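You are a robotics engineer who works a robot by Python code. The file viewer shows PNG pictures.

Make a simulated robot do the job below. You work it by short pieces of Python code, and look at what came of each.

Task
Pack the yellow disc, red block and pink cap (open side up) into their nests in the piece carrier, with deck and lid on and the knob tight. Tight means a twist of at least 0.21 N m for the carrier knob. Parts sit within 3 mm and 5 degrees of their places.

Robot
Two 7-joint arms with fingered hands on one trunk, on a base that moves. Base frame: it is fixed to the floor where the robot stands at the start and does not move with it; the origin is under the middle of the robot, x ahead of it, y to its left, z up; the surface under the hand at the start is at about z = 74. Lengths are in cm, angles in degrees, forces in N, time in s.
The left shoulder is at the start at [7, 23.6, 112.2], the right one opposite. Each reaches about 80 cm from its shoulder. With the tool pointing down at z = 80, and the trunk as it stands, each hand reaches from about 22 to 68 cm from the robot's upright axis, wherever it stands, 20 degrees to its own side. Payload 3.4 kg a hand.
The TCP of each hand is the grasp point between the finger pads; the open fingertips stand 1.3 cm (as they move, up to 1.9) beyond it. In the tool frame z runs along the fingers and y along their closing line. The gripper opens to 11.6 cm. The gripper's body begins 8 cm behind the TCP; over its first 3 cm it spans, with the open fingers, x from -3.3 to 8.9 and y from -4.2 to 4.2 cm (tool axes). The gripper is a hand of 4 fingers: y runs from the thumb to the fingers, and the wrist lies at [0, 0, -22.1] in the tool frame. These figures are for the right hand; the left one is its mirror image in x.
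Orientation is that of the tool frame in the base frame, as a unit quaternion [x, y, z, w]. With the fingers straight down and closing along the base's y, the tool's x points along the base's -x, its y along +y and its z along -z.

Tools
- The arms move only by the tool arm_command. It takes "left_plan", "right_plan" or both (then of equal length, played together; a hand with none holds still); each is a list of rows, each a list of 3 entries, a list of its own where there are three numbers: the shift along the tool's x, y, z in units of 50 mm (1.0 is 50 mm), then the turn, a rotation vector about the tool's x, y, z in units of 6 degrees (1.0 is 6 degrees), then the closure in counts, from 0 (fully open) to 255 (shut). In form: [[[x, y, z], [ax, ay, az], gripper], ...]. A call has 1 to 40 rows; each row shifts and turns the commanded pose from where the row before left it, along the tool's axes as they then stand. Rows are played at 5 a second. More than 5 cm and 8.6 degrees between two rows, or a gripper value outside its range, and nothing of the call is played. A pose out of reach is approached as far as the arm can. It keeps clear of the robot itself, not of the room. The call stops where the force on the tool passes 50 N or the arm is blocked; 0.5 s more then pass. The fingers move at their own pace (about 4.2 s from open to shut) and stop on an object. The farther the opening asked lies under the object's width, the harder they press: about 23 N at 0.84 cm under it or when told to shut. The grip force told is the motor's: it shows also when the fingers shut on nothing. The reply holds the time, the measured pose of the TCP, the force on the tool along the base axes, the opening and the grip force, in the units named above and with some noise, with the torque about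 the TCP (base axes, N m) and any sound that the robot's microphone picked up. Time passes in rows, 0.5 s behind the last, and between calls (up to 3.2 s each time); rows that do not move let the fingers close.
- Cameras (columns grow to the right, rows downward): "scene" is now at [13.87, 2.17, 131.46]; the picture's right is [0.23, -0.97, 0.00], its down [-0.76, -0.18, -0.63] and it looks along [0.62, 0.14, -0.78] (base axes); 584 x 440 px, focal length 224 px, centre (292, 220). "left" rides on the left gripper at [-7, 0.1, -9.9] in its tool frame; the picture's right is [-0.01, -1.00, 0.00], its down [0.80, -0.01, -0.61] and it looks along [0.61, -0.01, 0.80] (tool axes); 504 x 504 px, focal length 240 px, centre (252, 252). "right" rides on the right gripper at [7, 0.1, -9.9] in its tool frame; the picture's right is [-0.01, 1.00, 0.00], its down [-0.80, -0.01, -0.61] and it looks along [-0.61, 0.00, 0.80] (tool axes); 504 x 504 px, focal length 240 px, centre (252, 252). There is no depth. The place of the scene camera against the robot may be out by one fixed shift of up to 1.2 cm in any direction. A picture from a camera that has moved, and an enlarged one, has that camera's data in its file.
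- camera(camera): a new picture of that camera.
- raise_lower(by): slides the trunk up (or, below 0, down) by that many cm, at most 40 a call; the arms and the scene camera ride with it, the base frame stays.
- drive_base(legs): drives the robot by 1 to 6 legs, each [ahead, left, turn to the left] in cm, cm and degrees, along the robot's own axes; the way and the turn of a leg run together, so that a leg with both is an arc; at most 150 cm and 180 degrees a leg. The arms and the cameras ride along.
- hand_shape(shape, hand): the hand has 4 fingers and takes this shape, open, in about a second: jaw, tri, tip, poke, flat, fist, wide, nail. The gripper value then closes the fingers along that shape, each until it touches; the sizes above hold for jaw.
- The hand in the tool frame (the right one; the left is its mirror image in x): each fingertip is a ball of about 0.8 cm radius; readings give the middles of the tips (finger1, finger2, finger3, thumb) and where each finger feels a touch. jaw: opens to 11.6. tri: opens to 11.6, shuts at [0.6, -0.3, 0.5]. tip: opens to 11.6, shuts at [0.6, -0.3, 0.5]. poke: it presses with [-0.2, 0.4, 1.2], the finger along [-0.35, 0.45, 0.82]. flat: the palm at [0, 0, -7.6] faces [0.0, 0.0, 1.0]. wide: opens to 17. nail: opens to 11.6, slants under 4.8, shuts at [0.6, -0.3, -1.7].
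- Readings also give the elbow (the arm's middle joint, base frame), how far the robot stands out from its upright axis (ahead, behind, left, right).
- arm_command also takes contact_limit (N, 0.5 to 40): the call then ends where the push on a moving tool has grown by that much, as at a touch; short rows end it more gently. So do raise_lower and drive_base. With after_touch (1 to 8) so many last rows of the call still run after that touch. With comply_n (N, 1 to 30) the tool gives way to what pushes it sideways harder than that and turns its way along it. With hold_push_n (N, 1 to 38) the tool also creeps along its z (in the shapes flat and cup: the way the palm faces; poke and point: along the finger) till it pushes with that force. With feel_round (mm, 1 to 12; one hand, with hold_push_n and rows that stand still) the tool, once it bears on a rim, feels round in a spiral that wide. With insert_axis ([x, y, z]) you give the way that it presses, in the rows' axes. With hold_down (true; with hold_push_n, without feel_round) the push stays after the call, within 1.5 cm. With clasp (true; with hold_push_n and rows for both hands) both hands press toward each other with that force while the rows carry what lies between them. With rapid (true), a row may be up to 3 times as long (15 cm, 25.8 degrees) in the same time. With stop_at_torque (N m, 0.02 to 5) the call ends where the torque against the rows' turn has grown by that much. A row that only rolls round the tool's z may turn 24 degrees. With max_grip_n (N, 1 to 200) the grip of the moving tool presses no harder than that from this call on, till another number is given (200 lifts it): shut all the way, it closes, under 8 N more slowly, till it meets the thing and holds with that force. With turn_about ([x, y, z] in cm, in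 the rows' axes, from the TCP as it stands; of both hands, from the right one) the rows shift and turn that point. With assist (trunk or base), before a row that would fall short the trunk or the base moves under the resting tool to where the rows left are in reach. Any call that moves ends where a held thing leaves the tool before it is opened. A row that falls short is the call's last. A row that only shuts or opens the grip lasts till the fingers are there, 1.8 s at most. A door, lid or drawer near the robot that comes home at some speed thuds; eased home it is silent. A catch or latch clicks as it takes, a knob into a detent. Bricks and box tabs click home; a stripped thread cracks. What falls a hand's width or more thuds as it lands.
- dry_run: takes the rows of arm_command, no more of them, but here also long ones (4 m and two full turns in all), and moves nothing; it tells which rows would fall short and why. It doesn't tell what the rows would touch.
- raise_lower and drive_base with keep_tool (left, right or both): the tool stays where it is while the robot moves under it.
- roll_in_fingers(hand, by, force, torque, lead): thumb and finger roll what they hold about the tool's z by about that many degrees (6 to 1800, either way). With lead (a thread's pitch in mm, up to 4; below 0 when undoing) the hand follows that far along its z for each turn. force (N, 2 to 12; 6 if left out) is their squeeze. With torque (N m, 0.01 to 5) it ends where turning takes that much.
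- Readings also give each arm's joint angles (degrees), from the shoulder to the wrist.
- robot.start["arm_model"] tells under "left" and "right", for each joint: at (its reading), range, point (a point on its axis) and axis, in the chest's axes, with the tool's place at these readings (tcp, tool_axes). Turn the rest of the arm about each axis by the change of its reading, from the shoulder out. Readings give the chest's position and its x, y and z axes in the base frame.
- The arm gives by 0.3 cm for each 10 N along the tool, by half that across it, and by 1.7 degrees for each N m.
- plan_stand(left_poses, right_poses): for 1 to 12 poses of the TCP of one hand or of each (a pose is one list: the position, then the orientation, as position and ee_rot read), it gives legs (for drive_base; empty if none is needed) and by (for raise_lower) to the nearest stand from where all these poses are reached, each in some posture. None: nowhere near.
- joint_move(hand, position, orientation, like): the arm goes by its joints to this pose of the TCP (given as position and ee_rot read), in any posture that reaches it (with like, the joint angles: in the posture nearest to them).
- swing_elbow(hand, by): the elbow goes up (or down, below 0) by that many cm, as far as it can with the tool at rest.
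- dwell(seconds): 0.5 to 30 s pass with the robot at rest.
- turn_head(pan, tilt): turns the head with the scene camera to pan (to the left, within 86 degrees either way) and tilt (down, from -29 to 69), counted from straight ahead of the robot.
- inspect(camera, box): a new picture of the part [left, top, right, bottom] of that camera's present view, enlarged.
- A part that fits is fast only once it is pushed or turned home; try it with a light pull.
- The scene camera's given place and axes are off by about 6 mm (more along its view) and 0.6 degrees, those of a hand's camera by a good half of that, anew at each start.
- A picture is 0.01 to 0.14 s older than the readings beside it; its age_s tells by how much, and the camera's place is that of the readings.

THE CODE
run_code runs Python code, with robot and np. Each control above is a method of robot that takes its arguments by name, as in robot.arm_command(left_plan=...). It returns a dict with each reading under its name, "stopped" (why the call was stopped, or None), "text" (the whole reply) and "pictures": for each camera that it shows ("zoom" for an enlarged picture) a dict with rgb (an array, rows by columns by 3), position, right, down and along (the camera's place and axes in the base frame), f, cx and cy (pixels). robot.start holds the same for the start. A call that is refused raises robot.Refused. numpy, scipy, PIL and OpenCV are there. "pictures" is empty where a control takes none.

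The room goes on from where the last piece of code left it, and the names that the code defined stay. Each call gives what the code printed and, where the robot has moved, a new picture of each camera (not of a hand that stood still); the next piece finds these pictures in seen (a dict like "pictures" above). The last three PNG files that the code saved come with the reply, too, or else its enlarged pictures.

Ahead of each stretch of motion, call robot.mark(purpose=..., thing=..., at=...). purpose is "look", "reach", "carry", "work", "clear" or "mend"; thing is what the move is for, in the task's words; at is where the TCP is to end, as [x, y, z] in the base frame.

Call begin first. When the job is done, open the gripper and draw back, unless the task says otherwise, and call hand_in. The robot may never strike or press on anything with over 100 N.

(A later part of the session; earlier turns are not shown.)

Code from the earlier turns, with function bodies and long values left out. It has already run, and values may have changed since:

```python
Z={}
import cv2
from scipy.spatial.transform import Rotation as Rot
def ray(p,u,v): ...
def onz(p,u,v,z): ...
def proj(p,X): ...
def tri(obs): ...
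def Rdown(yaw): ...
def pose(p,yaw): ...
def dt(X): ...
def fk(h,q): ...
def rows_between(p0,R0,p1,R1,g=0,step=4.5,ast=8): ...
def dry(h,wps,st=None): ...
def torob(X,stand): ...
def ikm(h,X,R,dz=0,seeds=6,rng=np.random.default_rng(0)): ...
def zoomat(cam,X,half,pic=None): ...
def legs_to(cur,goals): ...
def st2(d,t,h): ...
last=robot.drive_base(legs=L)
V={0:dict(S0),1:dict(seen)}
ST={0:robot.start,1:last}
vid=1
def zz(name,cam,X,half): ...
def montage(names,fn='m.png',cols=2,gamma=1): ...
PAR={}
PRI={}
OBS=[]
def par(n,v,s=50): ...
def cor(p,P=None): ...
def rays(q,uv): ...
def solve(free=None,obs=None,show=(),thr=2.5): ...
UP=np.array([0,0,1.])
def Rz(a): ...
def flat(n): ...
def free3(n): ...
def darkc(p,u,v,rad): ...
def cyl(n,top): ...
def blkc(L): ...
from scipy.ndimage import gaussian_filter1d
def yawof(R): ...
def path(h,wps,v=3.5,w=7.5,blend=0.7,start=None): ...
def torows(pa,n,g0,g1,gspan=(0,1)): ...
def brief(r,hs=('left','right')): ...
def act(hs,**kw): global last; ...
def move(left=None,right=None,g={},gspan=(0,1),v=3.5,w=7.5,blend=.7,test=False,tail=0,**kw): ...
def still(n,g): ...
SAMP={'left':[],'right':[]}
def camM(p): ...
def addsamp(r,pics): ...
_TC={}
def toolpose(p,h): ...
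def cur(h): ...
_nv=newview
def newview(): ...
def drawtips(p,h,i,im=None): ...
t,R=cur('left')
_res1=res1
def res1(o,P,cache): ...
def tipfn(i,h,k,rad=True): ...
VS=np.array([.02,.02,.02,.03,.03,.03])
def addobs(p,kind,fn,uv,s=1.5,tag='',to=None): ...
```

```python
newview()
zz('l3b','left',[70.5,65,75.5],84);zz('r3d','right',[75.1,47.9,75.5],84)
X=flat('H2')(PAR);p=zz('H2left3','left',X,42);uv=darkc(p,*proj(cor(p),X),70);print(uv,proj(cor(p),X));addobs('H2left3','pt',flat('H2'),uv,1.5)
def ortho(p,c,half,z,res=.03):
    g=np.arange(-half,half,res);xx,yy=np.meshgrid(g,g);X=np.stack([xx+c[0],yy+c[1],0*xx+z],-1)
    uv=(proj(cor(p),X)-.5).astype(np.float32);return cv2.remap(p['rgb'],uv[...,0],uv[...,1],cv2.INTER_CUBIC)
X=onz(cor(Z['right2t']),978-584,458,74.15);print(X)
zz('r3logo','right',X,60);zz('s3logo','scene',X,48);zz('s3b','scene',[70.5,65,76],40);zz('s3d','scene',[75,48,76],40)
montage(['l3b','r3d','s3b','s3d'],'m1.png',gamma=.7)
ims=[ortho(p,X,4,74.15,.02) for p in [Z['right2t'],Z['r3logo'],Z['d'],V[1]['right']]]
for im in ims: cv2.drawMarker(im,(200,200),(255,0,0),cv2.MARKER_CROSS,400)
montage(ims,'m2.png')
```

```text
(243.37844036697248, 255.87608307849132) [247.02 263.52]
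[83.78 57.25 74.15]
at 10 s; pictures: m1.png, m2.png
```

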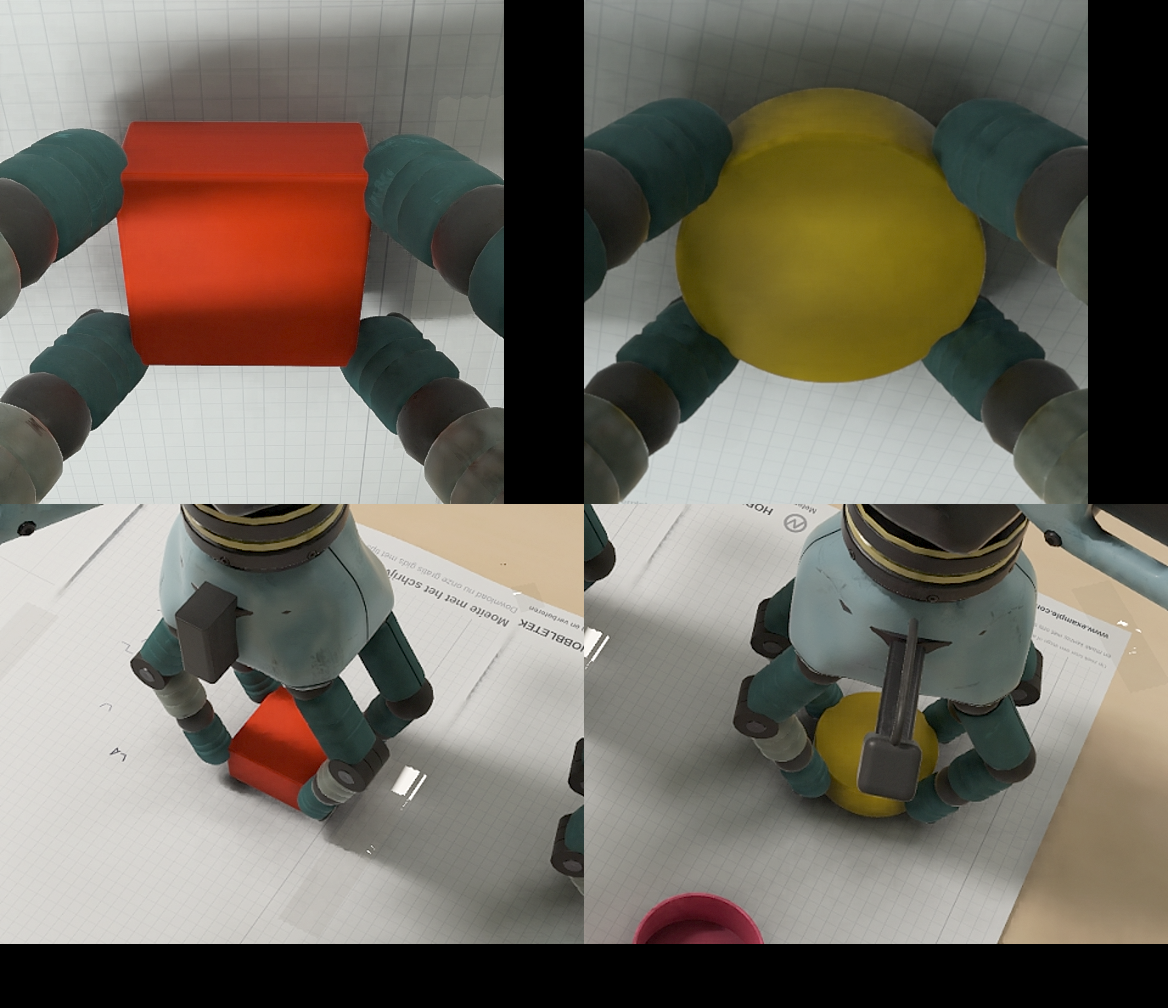

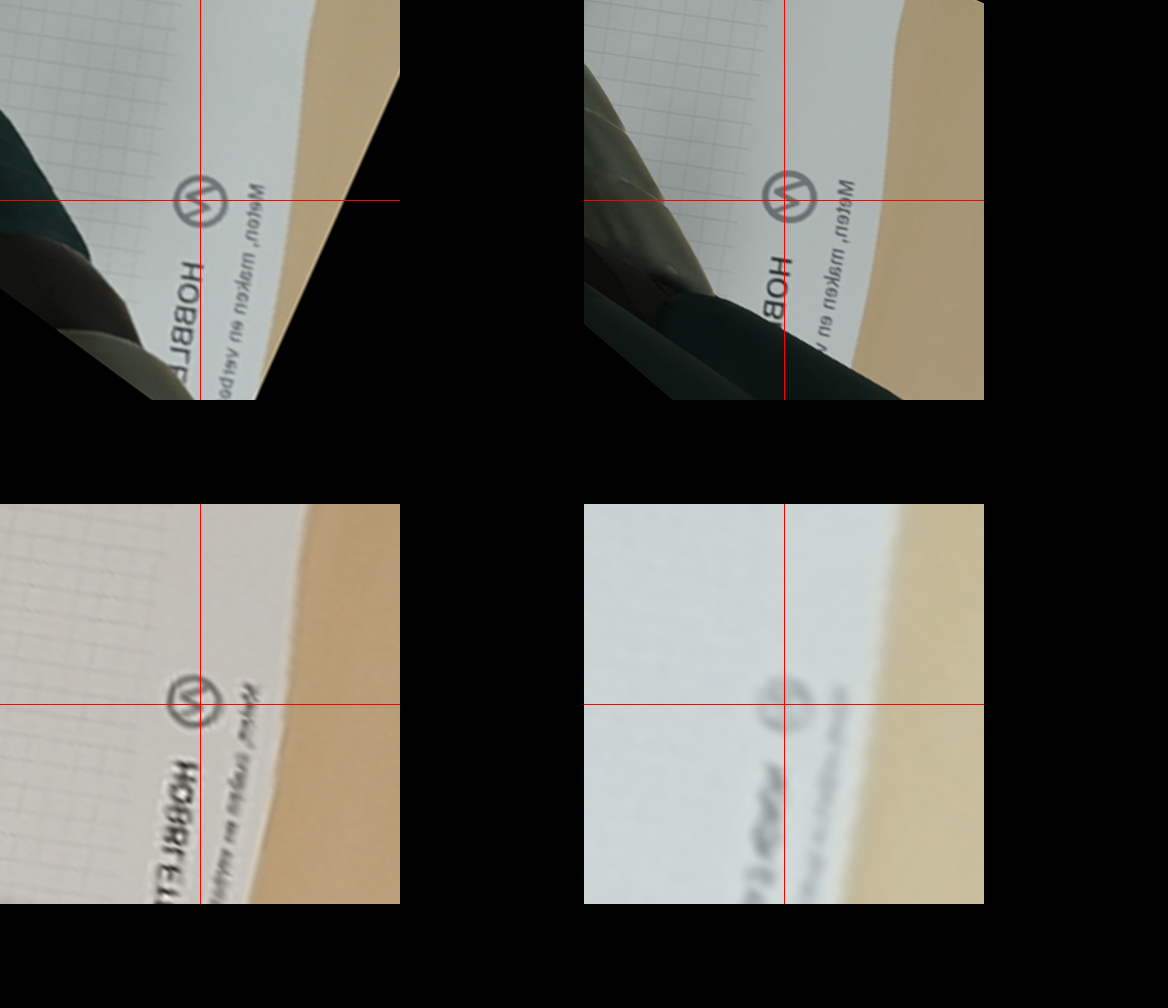

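```python
VSH=np.array([.06,.06,.06,.05,.05,.05]);VS=VSH
for k in PAR:
    if not isinstance(k,str): PRI[k]=(np.zeros(6),VS)
def toolc(i,h,P):
    p=V[i][h];M=np.stack([p['right'],p['down'],p['along']],1);x=P.get(('v',i,h),np.zeros(6))
    if 'tp' not in p:
        t,R=toolpose(p,h);p['tp']=(M.T@(t-p['position']),M.T@R.as_matrix())
    M2=M@Rot.from_rotvec(np.radians(x[3:])).as_matrix();Rm=M2@p['tp'][1]
    return p['position']+M@x[:3]+M2@p['tp'][0]+Rm@P['tool_'+h],Rm
FL=np.diag([-1.,1,-1])
def held(i,h,n,P):
    t,R=toolc(i,h,P);x=P[n]
    return t+R@x[:3],R@Rot.from_rotvec(np.radians(x[3:])).as_matrix()@FL
par('hdisc',[0,0,1.5,0,0,0],[1,1,.12,.4,.4,.01]);par('hblk',[0,0,2.05,0,0,0],[1,1,.12,.4,.4,3])
def hcyl(i,h,n,S,top):
    def f(P): o,R=held(i,h,n,P);return o+R[:,2]*top*P[S][1],R[:,2],P[S][0]
    return f
def hblk(i,L):
    def f(P): o,R=held(i,'left','hblk',P);return o+(np.array(L)*P['blkS'])@R.T
    return f
addobs('r3d','circ',hcyl(3,'right','hdisc','discS',1),[(92.5,256),(402.5,258),(248,382.5),(248,131)]);addobs('r3d','circ',hcyl(3,'right','hdisc','discS',0),[(248,87.5)])
addobs('l3b','pt',hblk(3,[(1,1,0),(1,-1,0)]),[(129,121.5),(362.5,123)])
addobs('l3b','line',hblk(3,[(-1,1,1),(-1,-1,1)]),[(150,365),(340,366.5)]);addobs('l3b','line',hblk(3,[(1,1,1),(1,-1,1)]),[(130,171),(360,173)],2)
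addobs('l3b','line',hblk(3,[(-1,1,1),(1,1,1)]),[(118,222),(130.5,315)]);addobs('l3b','line',hblk(3,[(-1,-1,1),(1,-1,1)]),[(371,226),(359,318)])
par('logo',[83.78,57.25,74.15],[5,5,.1]);addobs('right2t','pt',free3('logo'),(394,458));addobs('r3logo','pt',free3('logo'),proj(cor(Z['r3logo']),X+[.11,-.08,0]));addobs('d','pt',free3('logo'),(368,66));addobs('s3d','pt',free3('logo'),(211.5,19.5))
solve(show=['c_scene','c_left','c_right','zt','hdisc','hblk','discS','blkS']+[k for k in PAR if not isinstance(k,str)])
def W_(x,y,z):
    a,b,h=last['robot x, y, heading'];return np.array([a,b,0])+Rz(h)@[x,y,z]
def HD(): return last['robot x, y, heading'][2]
for ry in [26,-154]:
    move(left=[(W_(44,22,88),Rdown(HD()+ry/2)),(W_(48,-3,88),Rdown(HD()+ry)),(W_(52,-1.3,77.3),Rdown(HD()+ry))],right=[(W_(50,-22,88),Rdown(HD()+26)),(W_(50,-22,83),Rdown(HD()+80))],test=True,w=8)
```

```text
rms 0.42 bad []
c_scene [-0.13 -0.37 -0.79  0.22  0.15 -0.35] +- [0.17 0.2  0.12 0.16 0.13 0.09]
c_left [ 0.11 -0.28 -0.13 -0.31 -0.25 -0.32] +- [0.06 0.07 0.07 0.12 0.12 0.07]
c_right [ 0.01 -0.04  0.53  0.24 -0.33 -0.  ] +- [0.06 0.07 0.08 0.11 0.11 0.09]
zt [74.15] +- [0.07]
hdisc [-0.05  0.05  1.49 -0.    0.12  0.  ] +- [0.06 0.04 0.08 0.4  0.36 0.01]
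hblk [-0.11  0.02  2.05 -0.01  0.39 -0.41] +- [0.06 0.04 0.08 0.36 0.35 0.39]
discS [2.48 1.55] +- [0.01 0.05]
blkS [1.99 2.04 1.98] +- [0.01 0.01 0.03]
('v', 1, 'scene') [-0.   -0.01 -0.    0.01 -0.01 -0.01] +- [0.05 0.05 0.05 0.04 0.04 0.04]
('v', 1, 'right') [-0.04 -0.   -0.01  0.01 -0.02  0.01] +- [0.04 0.04 0.05 0.05 0.05 0.05]
('v', 1, 'left') [-0.01 -0.05 -0.01  0.   -0.01 -0.01] +- [0.04 0.04 0.05 0.05 0.05 0.05]
('v', 0, 'scene') [-0.01  0.02 -0.01 -0.01 -0.01 -0.01] +- [0.05 0.05 0.06 0.04 0.04 0.05]
('v', 0, 'right') [ 0.03  0.01  0.01 -0.01  0.02 -0.  ] +- [0.05 0.05 0.05 0.05 0.05 0.05]
('v', 0, 'left') [ 0.02  0.02  0.   -0.01  0.    0.01] +- [0.06 0.06 0.06 0.05 0.05 0.05]
('v', 2, 'left') [-0.02 -0.02  0.03  0.01 -0.01 -0.01] +- [0.04 0.04 0.05 0.05 0.05 0.05]
('v', 2, 'scene') [ 0.    0.    0.01 -0.    0.01  0.01] +- [0.05 0.05 0.05 0.04 0.04 0.05]
('v', 2, 'right') [-0.04  0.01  0.01 -0.   -0.01  0.  ] +- [0.04 0.04 0.05 0.05 0.05 0.05]
('v', 3, 'left') [ 0.02  0.05 -0.03 -0.02  0.01 -0.  ] +- [0.04 0.05 0.06 0.05 0.05 0.05]
('v', 3, 'right') [ 0.05 -0.02 -0.    0.01  0.01 -0.01] +- [0.05 0.05 0.06 0.05 0.05 0.05]
('v', 3, 'scene') [ 0.01 -0.01 -0.    0.01  0.01 -0.  ] +- [0.05 0.05 0.06 0.05 0.04 0.05]
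rows 17 DRY: ['every row is in reach']
rows 23 DRY: ['every row is in reach']
at 10 s; pictures: scene
```

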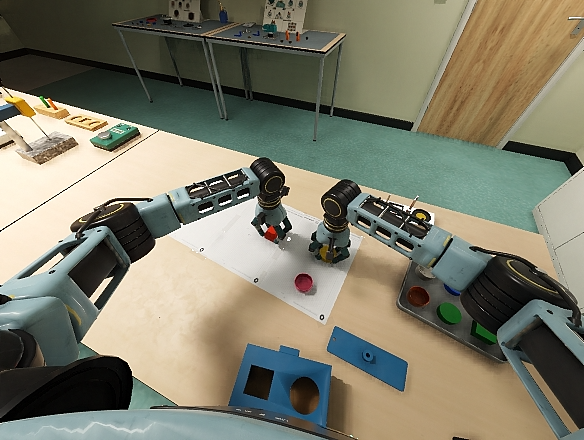

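```python
way=[st2(8,-6,24),st2(4,-44,45),st2(36,-70,70),st2(76,-60,78)]
ims=[]
for p in [V[0]['scene'],V[0]['left'],V[0]['right'],V[3]['scene']]:
    im=ortho(p,[40,-40],125,0,.5).copy()
    for w_ in way+[(0,0,0)]: cv2.circle(im,(int((w_[0]-40+125)*2),int((w_[1]+40+125)*2)),60,(255,0,0),1)
    ims.append(im[::-1])
montage(ims,'m1.png');print(onz(Z['base'],450,288,0))
```

```text
[ -72.52 -108.8     0.  ]
at 10 s; pictures: m1.png
```

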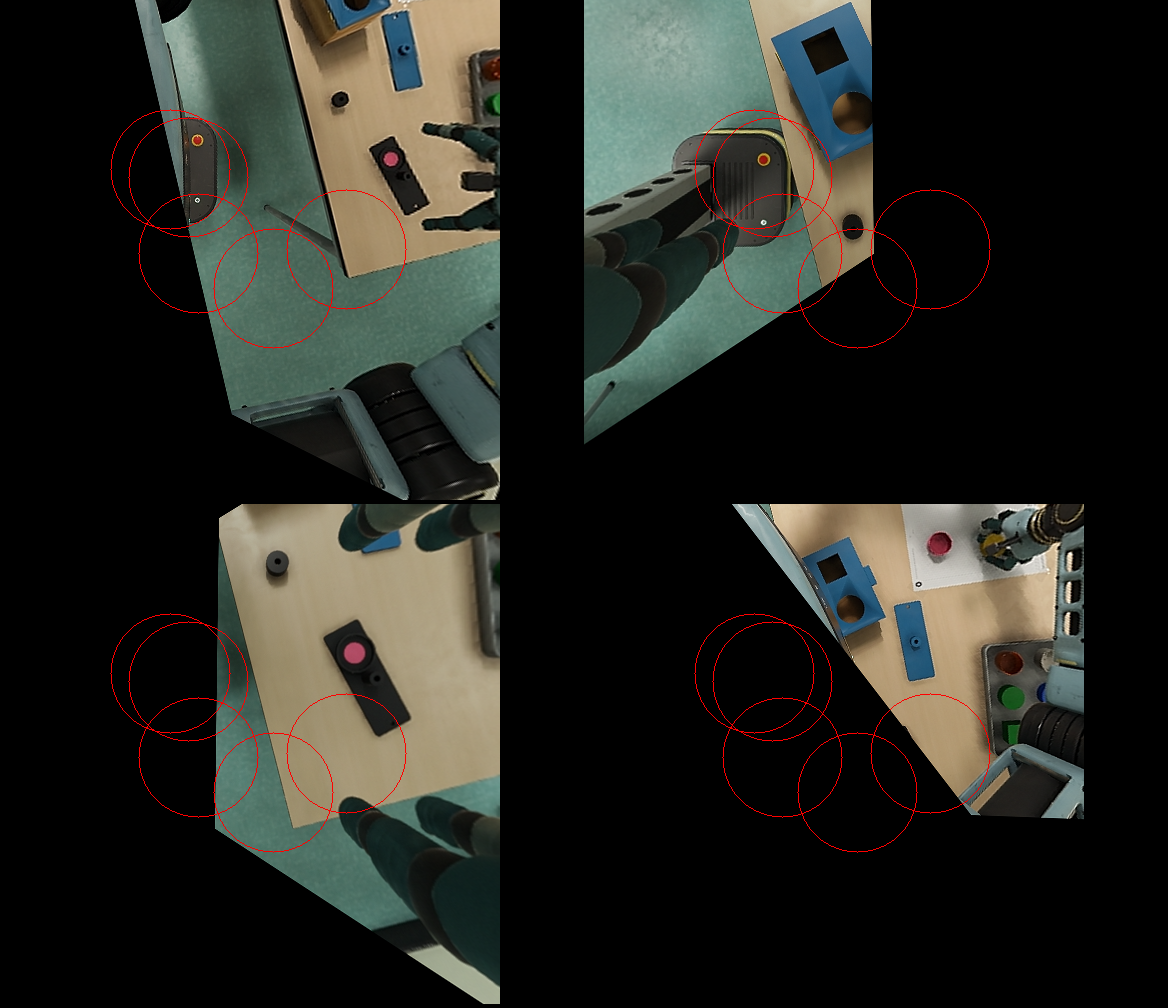

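```python
robot.mark(purpose='carry',thing='yellow disc and red block',at=[105.5,30.8,88])
pl,Rl=cur('left');pr,Rr=cur('right')
move(left=[(pl+[0,0,6],Rl),(W_(46,16,88),Rdown(HD()))],right=[(pr+[0,0,6],Rr),(W_(43,-15,88),Rdown(HD()+18))],v=3)
assert last['stopped'] is None and last['left_finger_gap']>3.3 and last['right_finger_gap']>2.9
L=legs_to(last['robot x, y, heading'],way);print(L)
last=robot.drive_base(legs=L);brief(last);print(last['robot x, y, heading'],way[-1],last['stands out'])
```

```text
t 12.4 stopped None chest [30.18, 28.2, 112.25]
left [65.36, 61.62, 88.14] yaw 24.49 z [-0.006, 0.001, -1.0] F [-0.3, -0.1, -0.4] T [0.0, 0.0, 0.01] gap 3.67 grip 11.9 
  tips [[-1.92, 2.64, 0.46], [1.9, 2.56, 0.39], [1.97, -2.65, 0.42], [-1.85, -2.52, 0.38]] q [64.0, 40.3, -62.2, 105.0, 73.3, -104.7, 147.8]
right [75.16, 32.47, 87.99] yaw 42.45 z [0.001, -0.004, -1.0] F [-0.5, 0.3, -0.1] T [0.04, -0.02, 0.01] gap 3.08 grip 8.5 
  tips [[1.88, 2.28, 0.38], [-1.92, 2.28, 0.37], [-1.93, -2.39, 0.41], [1.9, -2.15, 0.43]] q [69.7, 44.0, -70.5, 112.7, 78.3, -100.2, -42.9]
  > left_touch: [[-1.98, 2.1, 0.43], [1.9, 2.09, 0.37], [1.76, -2.04, 0.43], [-1.79, -2.02, 0.43]]
  > right_touch: [[1.47, 1.87, 0.47], [-1.59, 1.91, 0.4], [-1.53, -2.05, 0.38], [1.62, -1.83, 0.43]]
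  > left joints allow a turn about the tool's z of: [320.0, -30.0]
  > right joints allow a turn about the tool's z of: [220.0, -130.0]
[[-32.0, -20.4, -0.6], [-17.2, -34.4, 21.0], [5.3, -41.2, 25.0], [28.6, -29.7, 8.0]]
t 21.3 stopped None chest [87.7, -42.0, 112.2]
left [81.76, 6.09, 88.05] yaw 77.82 z [-0.005, -0.004, -1.0] F [0.4, -0.2, -0.4] T [-0.02, 0.03, -0.02] gap 3.67 grip 11.7 
  tips [[-1.92, 2.64, 0.46], [1.9, 2.56, 0.39], [1.97, -2.65, 0.42], [-1.85, -2.52, 0.38]] q [63.9, 40.4, -62.1, 105.0, 73.3, -104.7, 147.7]
right [110.99, -3.52, 88.2] yaw 95.84 z [0.003, 0.0, -1.0] F [-1.2, -0.6, -0.8] T [-0.01, -0.03, 0.0] gap 2.97 grip 8.2 
  tips [[1.88, 2.28, 0.38], [-1.95, 2.01, 0.45], [-1.93, -2.39, 0.41], [1.83, -1.97, 0.4]] q [69.6, 44.2, -70.4, 112.9, 78.3, -100.1, -42.8]
  > left_touch: [[-1.88, 2.08, 0.42], [1.92, 2.1, 0.38], [1.76, -2.06, 0.41], [-1.87, -1.93, 0.36]]
  > right_touch: [[1.53, 1.86, 0.47], [-1.66, 1.83, 0.49], [-1.62, -1.88, 0.4], [1.71, -1.84, 0.46]]
[87.49, -42.62, 77.9] (np.float64(88.18813514857833), np.float64(-39.98565766641941), 78) [55.6, 26.3, 46.9, 47.5]
at 21 s; pictures: scene, right, left
```

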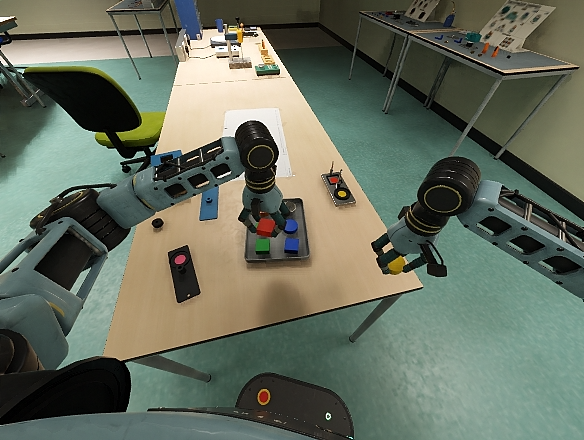

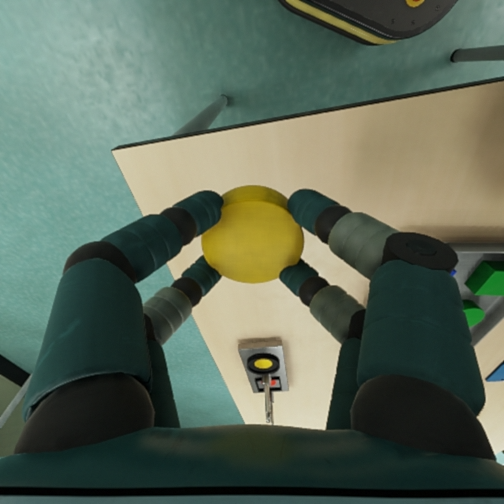

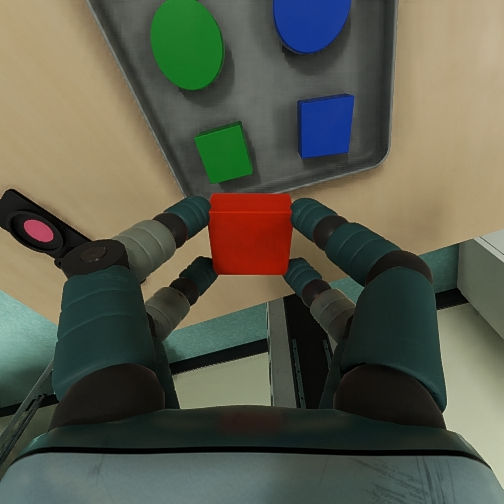

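```python
newview();s=cor(V[4]['scene']);rr=cor(V[4]['right'])
print('far foot',dt(onz(s,352,339,0)),dt(onz(rr,226,100,0)),'near foot',dt(onz(s,208,378,0)),dt(onz(rr,455,56,0)))
print('corner',dt(onz(s,422,287,74.15)),dt(onz(rr,111,151,74.15)),dt(onz(s,200,341,74.15)))
zz('s4k','scene',[104,34.8,77],44);zz('s4d','scene',[57.9,-.1,75],48);zz('s4l','scene',[58.2,27.1,75],44);zz('s4n','scene',[44.3,16.4,75],40);zz('r4k','right',[104,34.8,78],56);zz('l4d','left',[57,1,75],60)
p=zz('H1scene4','scene',flat('H1')(PAR),48)
Z['s4leg']=robot.inspect(camera='scene',box=[300,260,440,365])['pictures']['zoom'];Z['s4leg']['key']=(4,'scene')
montage(['s4k','r4k','s4d','l4d'],'m1.png',gamma=.7);montage(['s4l','s4n','H1scene4','s4leg'],'m2.png',gamma=.7)
```

```text
far foot [117.01 -30.14   0.  ] [116.82 -30.05   0.  ] near foot [ 42.44 -30.59   0.  ] [ 43.2  -30.69   0.  ]
corner [119.16 -33.02  74.15] [120.05 -32.77  74.15] [ 61.04 -33.25  74.15]
at 21 s; pictures: m1.png, m2.png
```

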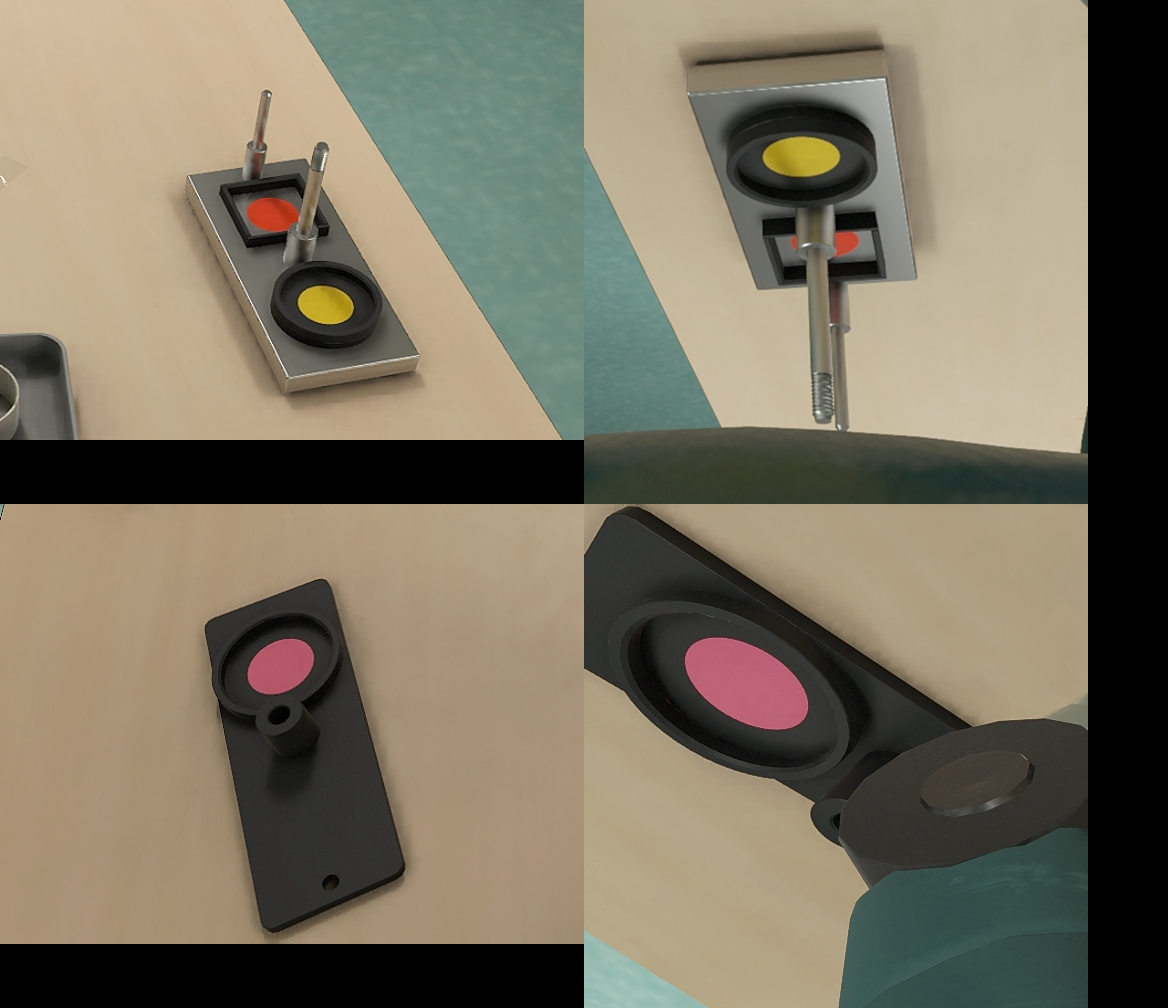

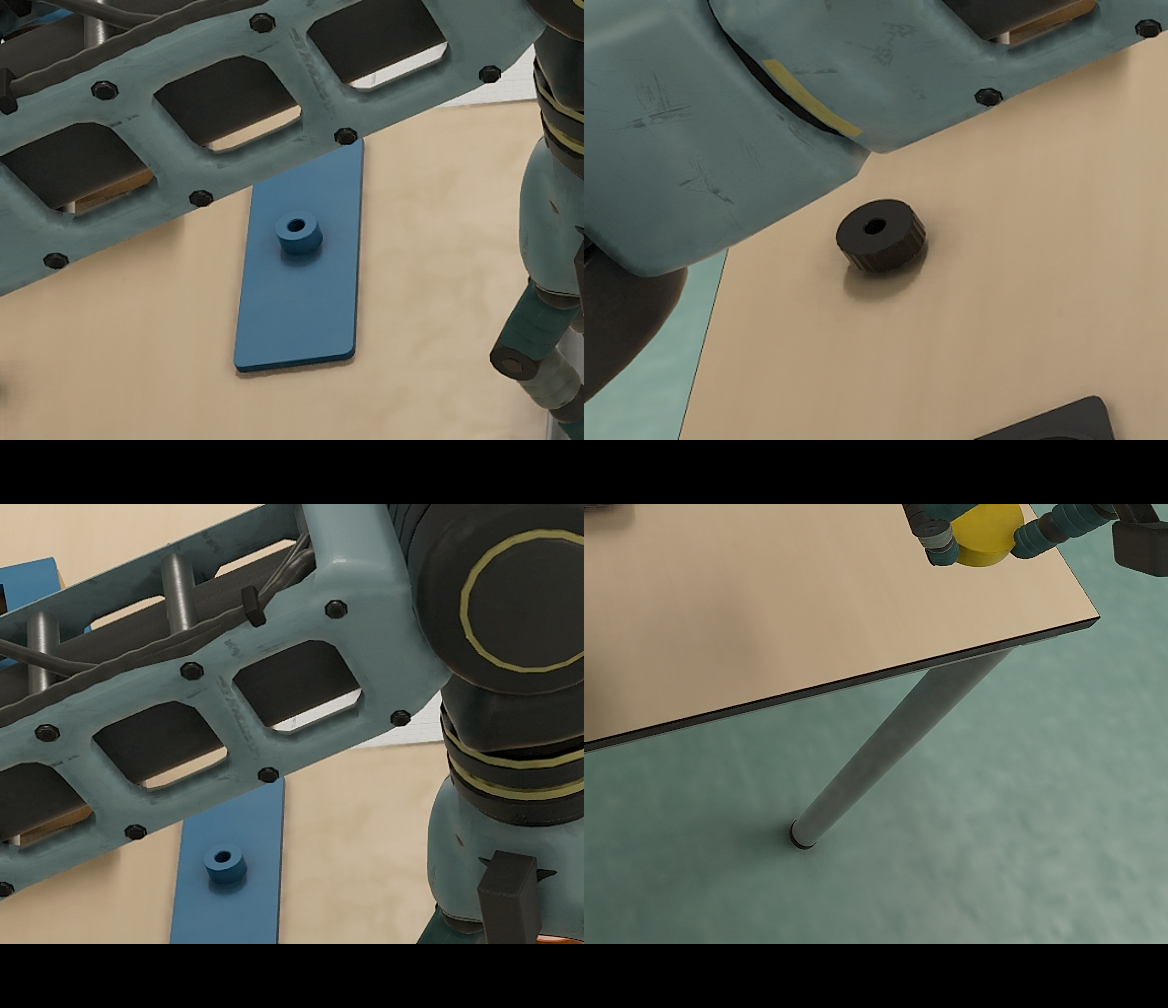

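```python
par('car',[104.5,34.8,104]);par('carS',[8.5,3.5,1.2]);par('carX',[-4.1,4,7.5]);par('postH',[8,6,2.3]);par('ring',[3,2.7,.8]);par('sq',[2.5,2.2]);par('dotR',[1.5,1.5,1.5])
def C(P,x,y,z,n='car'): return np.r_[P[n][:2],P['zt']+P['carS'][2]]+Rz(P[n][2])@np.array([x,y,z])
def ccorn(L,n='car'): return lambda P:np.array([C(P,a*P['carS'][0],b*P['carS'][1],0,n) for a,b in L])
def sqc(L,k,top=1,n='car'): return lambda P:np.array([C(P,P['carX'][1]+a*P['sq'][k],b*P['sq'][k],top*P['ring'][2],n) for a,b in L])
def ringc(k,top=1,n='car'): return lambda P:(C(P,P['carX'][0],0,top*P['ring'][2],n),UP,P['ring'][k])
CP=dict(yel=lambda P,n='car':C(P,P['carX'][0],0,0,n),red=lambda P,n='car':C(P,P['carX'][1],0,0,n),top=lambda P,n='car':C(P,0,0,P['postH'][0],n),stop=lambda P,n='car':C(P,P['carX'][2],0,P['postH'][1],n),sl=lambda P,n='car':C(P,0,0,P['postH'][2],n),ssl=lambda P,n='car':C(P,P['carX'][2],0,P['postH'][2],n))
addobs('a','pt',ccorn([(1,1),(-1,1),(-1,-1)]),[(106,289),(436,287),(436,212)],2)
addobs('s1k','pt',ccorn([(1,1),(1,-1),(-1,1),(-1,-1)]),[(82,242),(107,149),(443,347),(446,240)],2)
addobs('s4k','pt',ccorn([(1,1),(1,-1),(-1,-1),(-1,1)]),[(187,175),(306,159.5),(419,354),(287,377)],2)
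addobs('r4k','pt',ccorn([(-1,-1),(-1,1),(1,1),(1,-1)]),[(105,96),(304,79),(332,279),(174,290)],2)
for n,d_ in dict(a=dict(yel=(352.5,241),top=(262,102),stop=(115,142),sl=(271,209),ssl=(127,210)),s1k=dict(yel=(357,262),red=(185,218.5),stop=(153,114)),s4k=dict(yel=(325.5,305),red=(273,214.5),top=(322.5,145),stop=(267,92),sl=(305,231),ssl=(256.5,146)),r4k=dict(yel=(217,157),top=(239,419),stop=(259,430),sl=(233,248),ssl=(254,328))).items():
    for k,uv in d_.items(): addobs(n,'pt',CP[k],uv,2,k)
addobs('r4k','circ',ringc(0),[(142,168),(293.5,163),(222,208)]);addobs('r4k','circ',ringc(0,0),[(212,103)],2);addobs('r4k','circ',ringc(1),[(150,168),(286,163)],2)
addobs('s4k','circ',ringc(0),[(322,260),(383.5,301),(272,294)]);addobs('s4k','circ',ringc(0,0),[(331,347)],2)
addobs('s1k','circ',ringc(0),[(350,210),(425,266),(293,250)]);addobs('s1k','circ',ringc(0,0),[(365,314)],2)
addobs('s4k','pt',sqc([(1,1),(-1,1),(-1,-1)],0),[(220,185),(249,237),(329,223)],2);addobs('s1k','pt',sqc([(1,-1),(-1,-1),(1,1)],0),[(149,165),(245,187),(130,229)],2)
addobs('s4n','pt',free3('knob'),(291,226));addobs('s4l','pt',free3('lidboss'),(296.5,225))
addobs('s4d','pt',free3('deckhole'),(331,882-504));addobs('s4d','pt',free3('deckdot'),(280.5,666.5-504));addobs('s4d','pt',free3('deckboss'),(279.5,715-504));addobs('l4d','pt',free3('deckdot'),(747-584+2,683.5-504+1),3)
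solve(show=['c_scene','c_left','c_right','zt','car','carS','carX','postH','ring','sq','knob','lidhole','lidboss','deckhole','deckdot','deckboss'])
print(dt(CP['top'](PAR)),torob(CP['red'](PAR),(85.5,-35,76)),torob(np.r_[PAR['cap'],75],(85.5,-35,76)))
```

```text
rms 0.67 bad [('a:yel', [-1.0, 6.0]), ('s1k:yel', [-6.0, 3.0]), ('r4k:yel', [1.0, -9.0])]
c_scene [-0.01 -0.31 -0.73  0.29  0.08 -0.33] +- [0.12 0.15 0.1  0.11 0.09 0.07]
c_left [ 0.12 -0.29 -0.18 -0.26 -0.31 -0.3 ] +- [0.05 0.07 0.07 0.12 0.1  0.07]
c_right [ 0.   -0.06  0.53  0.19 -0.33  0.  ] +- [0.06 0.06 0.07 0.09 0.1  0.08]
zt [74.14] +- [0.07]
car [105.03  34.91 104.45] +- [0.06 0.06 0.16]
carS [8.51 3.74 1.18] +- [0.03 0.03 0.1 ]
carX [-4.09  4.03  7.61] +- [0.05 0.05 0.06]
postH [7.96 5.97 2.12] +- [0.06 0.06 0.05]
ring [3.05 2.66 0.83] +- [0.03 0.06 0.04]
sq [2.46 2.2 ] +- [ 0.04 50.  ]
knob [44.41 16.36 75.69] +- [0.06 0.06 0.11]
lidhole [56.93 34.65 74.46] +- [0.07 0.06 0.12]
lidboss [58.41 27.19 75.71] +- [0.06 0.06 0.11]
deckhole [61.48 -6.88 74.47] +- [0.08 0.07 0.11]
deckdot [55.85  3.48 74.46] +- [0.07 0.06 0.1 ]
deckboss [57.85 -0.18 76.69] +- [0.07 0.06 0.11]
[110.34   8.66  83.28] [53.75  0.4  75.32] [52.94 42.11 75.  ]
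at 21 s; pictures: none, as the robot has not moved
```

```python
par('yelH',.2,1);CP['yel']=lambda P,n='car':C(P,P['carX'][0],0,P['yelH'][0],n)
OBS[:]=[(o[0],o[1],CP['yel'],*o[3:]) if o[5].endswith(':yel') else o for o in OBS]
robot.mark(purpose='carry',thing='yellow disc',at=[106.05,30.95,77.3])
L=legs_to(last['robot x, y, heading'],[st2(85.5,-35,76)]);print(L)
last=robot.drive_base(legs=L);brief(last);print(last['robot x, y, heading'],dt(np.r_[last['robot x, y, heading']]))
newview()
zz('s5k','scene',[105,34.9,77],48);zz('r5k','right',[105,34.9,78],100);zz('r5h','right',cur('right')[0]-[0,0,1],84)
montage(['s5k','r5k','r5h'],'m1.png',gamma=.7)
```

```text
[[29.3, 2.8, -1.9]]
t 23.7 stopped None chest [91.62, -12.93, 112.19]
left [87.48, 35.49, 87.98] yaw 75.71 z [-0.006, -0.005, -1.0] F [-0.1, 0.5, 0.6] T [-0.04, -0.01, -0.03] gap 3.67 grip 11.2 
  tips [[-1.92, 2.64, 0.46], [1.9, 2.56, 0.39], [1.97, -2.65, 0.42], [-1.85, -2.52, 0.38]] q [63.9, 40.4, -62.1, 105.0, 73.3, -104.7, 147.7]
right [116.46, 24.64, 88.26] yaw 93.73 z [0.001, -0.001, -1.0] F [-0.2, 0.1, -1.1] T [0.0, -0.01, -0.01] gap 2.97 grip 8.2 
  tips [[1.88, 2.28, 0.38], [-1.95, 2.01, 0.45], [-1.93, -2.39, 0.41], [1.83, -1.97, 0.4]] q [69.6, 44.2, -70.4, 112.9, 78.3, -100.1, -42.8]
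  > left_touch: [[-1.91, 2.1, 0.44], [1.87, 2.06, 0.31], [1.78, -1.98, 0.38], [-1.9, -1.93, 0.32]]
  > right_touch: [[1.59, 1.98, 0.44], [-1.64, 1.76, 0.4], [-1.56, -1.92, 0.37], [1.71, -1.78, 0.35]]
[91.59, -13.13, 75.7] [ 85.75 -34.75  75.7 ]
at 24 s; pictures: scene, right, left, m1.png
```

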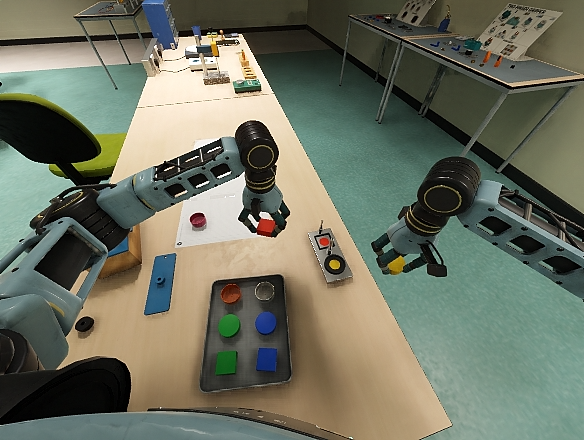

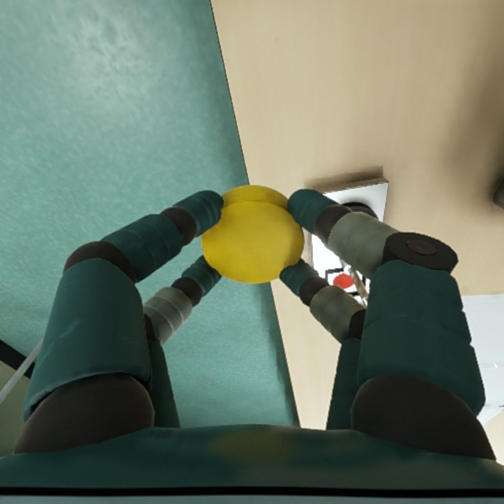

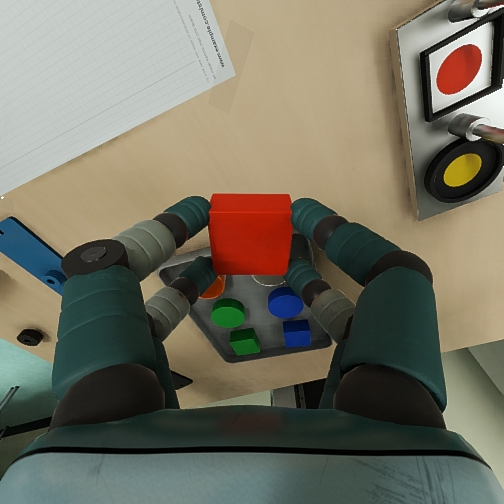

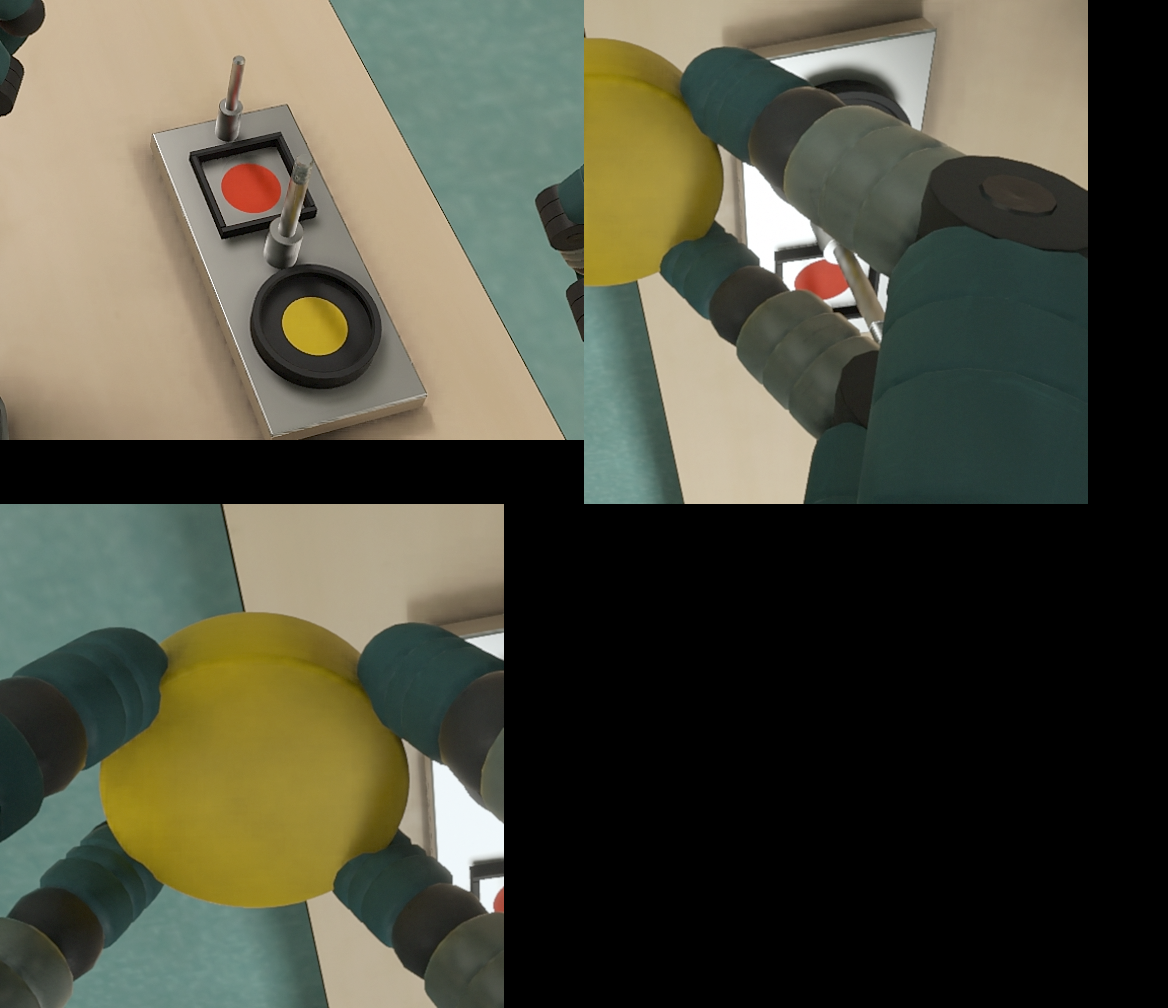

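```python
from scipy.ndimage import map_coordinates
def circpts(c,n,r,angs):
    a=np.array([1.,0,0]);a=a-n*(a@n);a/=np.linalg.norm(a);b=np.cross(n,a);t=np.radians(angs)
    return c+r*(np.outer(np.cos(t),a)+np.outer(np.sin(t),b))
def snap(p,uv,nrm,rng=6,chan=None,sign=0,mins=4):
    im=p['rgb'].astype(float);im=im@np.array(chan)[:,None] if chan is not None else im
    s=np.arange(-rng-2,rng+2.01,.25);out=[]
    for a,n in zip(uv,nrm):
        t=np.array([-n[1],n[0]]);pts=a-.5+s[:,None,None]*n+np.arange(-2,3)[None,:,None]*t
        if pts.min()<0 or pts[...,0].max()>im.shape[1]-1 or pts[...,1].max()>im.shape[0]-1: continue
        pr=np.stack([map_coordinates(im[...,k],[pts[...,1],pts[...,0]],order=1).mean(1) for k in range(im.shape[2])],1)
        g=gaussian_filter1d(pr,3,axis=0,order=1)*4;g=np.linalg.norm(g,axis=1) if sign==0 else sign*g.mean(1)
        g=g[8:-8];j=g.argmax()
        if g[j]>mins and 0<j<len(g)-1: out.append(a+s[8+j]*n)
    return np.array(out)
def autocirc(name,fn,angs=np.arange(0,360,15),s=2,to=None,tag='auto',tol=1.2,**kw):
    p=Z[name];q=cor(p);c,n,r=fn(PAR);angs=np.array(angs,float);uv=proj(q,circpts(c,n,r,angs));t=proj(q,circpts(c,n,r,angs+1))-uv;t/=np.linalg.norm(t,axis=1)[:,None]
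    nr=np.c_[-t[:,1],t[:,0]];nr*=np.sign(((uv-proj(q,c))*nr).sum(1))[:,None];e=snap(p,uv,nr,**kw)
    if len(e)>=7:
        rr=res1((p,'circ',fn,e,1,''),PAR,{});d=e-proj(q,c);d/=np.linalg.norm(d,axis=1)[:,None];A_=np.c_[d,np.ones(len(d))];best=None;rg=np.random.default_rng(0)
        for _ in range(80):
            i=rg.choice(len(e),3,replace=False);m=np.abs(A_@np.linalg.lstsq(A_[i],rr[i],rcond=None)[0]-rr)<tol
            if best is None or m.sum()>best.sum(): best=m
        e=e[best]
    if len(e): addobs(name,'circ',fn,e,s,tag,to)
    return len(e)
def autoline(name,fn,fr=np.linspace(.15,.85,6),s=2,to=None,tag='autoline',**kw):
    p=Z[name];q=cor(p);A_,B_=fn(PAR);uv=proj(q,A_+np.outer(fr,B_-A_));t=uv[-1]-uv[0];t/=np.linalg.norm(t);e=snap(p,uv,[np.array([-t[1],t[0]])]*len(uv),**kw)
    if len(e): addobs(name,'line',fn,e,s,tag,to)
    return len(e)
def carmodel(n='car'):
    P=PAR;a=np.arange(0,361,10);sq=[(1,1),(1,-1),(-1,-1),(-1,1),(1,1)]
    return [ccorn(sq,n)(P),sqc(sq,0,1,n)(P),sqc(sq,1,1,n)(P),circpts(*ringc(0,1,n)(P),a),circpts(*ringc(1,1,n)(P),a),circpts(CP['top'](P,n),UP,.3,a),circpts(CP['stop'](P,n),UP,.2,a),circpts(CP['sl'](P,n),UP,.8,a),circpts(CP['ssl'](P,n),UP,.6,a)]
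def over(name,curves,obs=None,gamma=.7):
    p=Z[name];q=cor(p);im=(255*(p['rgb']/255.)**gamma).astype(np.uint8).copy()
    for c in curves: cv2.polylines(im,[((proj(q,c)-.5)*16).astype(np.int32)],False,(0,255,0),1,cv2.LINE_AA,4)
    for o in (OBS if obs is None else obs):
        if o[0] is p:
            for u,v in o[3]: cv2.circle(im,(int(u),int(v)),2,(0,160,255),-1)
    return im
YC=[.5,.5,-1];RC=[1,-.5,-.5]
ydot=lambda P:(CP['yel'](P),UP,P['dotR'][0]);rdot=lambda P:(CP['red'](P),UP,P['dotR'][1])
zz('l5y','left',CP['yel'](PAR),63);zz('l5r','left',CP['red'](PAR),72);zz('s5l','scene',[58.4,27.2,75],48);zz('s5n','scene',[44.4,16.4,75],48)
p=zz('H1scene5','scene',flat('H1')(PAR),48);uv=darkc(p,*proj(cor(p),flat('H1')(PAR)),22);print(uv,proj(cor(p),flat('H1')(PAR)));addobs('H1scene5','pt',flat('H1'),uv,1)
for n in ['s5k','l5y','s4k','r4k','s1k']: print(autocirc(n,ydot,chan=YC,sign=-1,rng=12,tol=2))
for n in ['s5k','l5r','r5k']: print(autocirc(n,rdot,chan=RC,sign=-1,rng=12,tol=2))
addobs('s5k','pt',ccorn([(1,1),(1,-1),(-1,-1),(-1,1)]),[(151.5,133),(287.5,104.5),(427,394),(271,436)],1.5)
for k,uv in dict(top=(305,164),stop=(239.5,59),sl=(287,230),ssl=(231,108)).items(): addobs('s5k','pt',CP[k],uv,2,k)
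addobs('r5k','pt',ccorn([(-1,1)]),[(352,29)],1.5)
solve(show=['c_scene','c_left','c_right','zt','car','carS','carX','postH','ring','sq','yelH','dotR']+[k for k in PAR if k[1]==5])
montage([over(n,carmodel()) for n in ['s5k','l5y','l5r','r5k']],'m1.png')
```

```text
(294.81311881188117, 230.97648514851485) [294.85 228.56]
24
5
24
22
24
24
11
16
rms 0.74 bad [('s1k:', [2.0, 0.0, 5.0]), ('r5k:auto', [-1.0, -1.0, -5.0, -8.0, -10.0, -8.0, -10.0, -10.0, -9.0, -7.0, -4.0, -4.0, -0.0, -0.0, -1.0, -1.0])]
c_scene [-0.12 -0.27 -0.83  0.37  0.18 -0.42] +- [0.1  0.12 0.09 0.09 0.07 0.06]
c_left [ 0.09 -0.35 -0.19 -0.32 -0.28 -0.36] +- [0.05 0.07 0.07 0.11 0.1  0.06]
c_right [ 0.   -0.06  0.49  0.12 -0.33 -0.04] +- [0.06 0.06 0.07 0.09 0.1  0.08]
zt [74.13] +- [0.07]
car [105.    34.85 104.33] +- [0.04 0.05 0.11]
carS [8.54 3.75 1.34] +- [0.03 0.02 0.07]
carX [-4.19  4.04  7.63] +- [0.03 0.03 0.05]
postH [7.93 5.97 2.13] +- [0.05 0.05 0.05]
ring [3.03 2.65 0.87] +- [0.03 0.06 0.04]
sq [2.46 2.2 ] +- [ 0.04 50.  ]
yelH [0.43] +- [0.03]
dotR [1.5  1.47 1.5 ] +- [ 0.01  0.01 50.  ]
('v', 5, 'scene') [ 0.03 -0.06 -0.02  0.03  0.01 -0.02] +- [0.05 0.05 0.05 0.04 0.04 0.04]
('v', 5, 'left') [-0.05 -0.09  0.01  0.02 -0.02 -0.02] +- [0.05 0.05 0.05 0.05 0.05 0.05]
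('v', 5, 'right') [ 0.03 -0.05 -0.01  0.02  0.01 -0.01] +- [0.05 0.04 0.06 0.05 0.05 0.05]
at 24 s; pictures: m1.png
```

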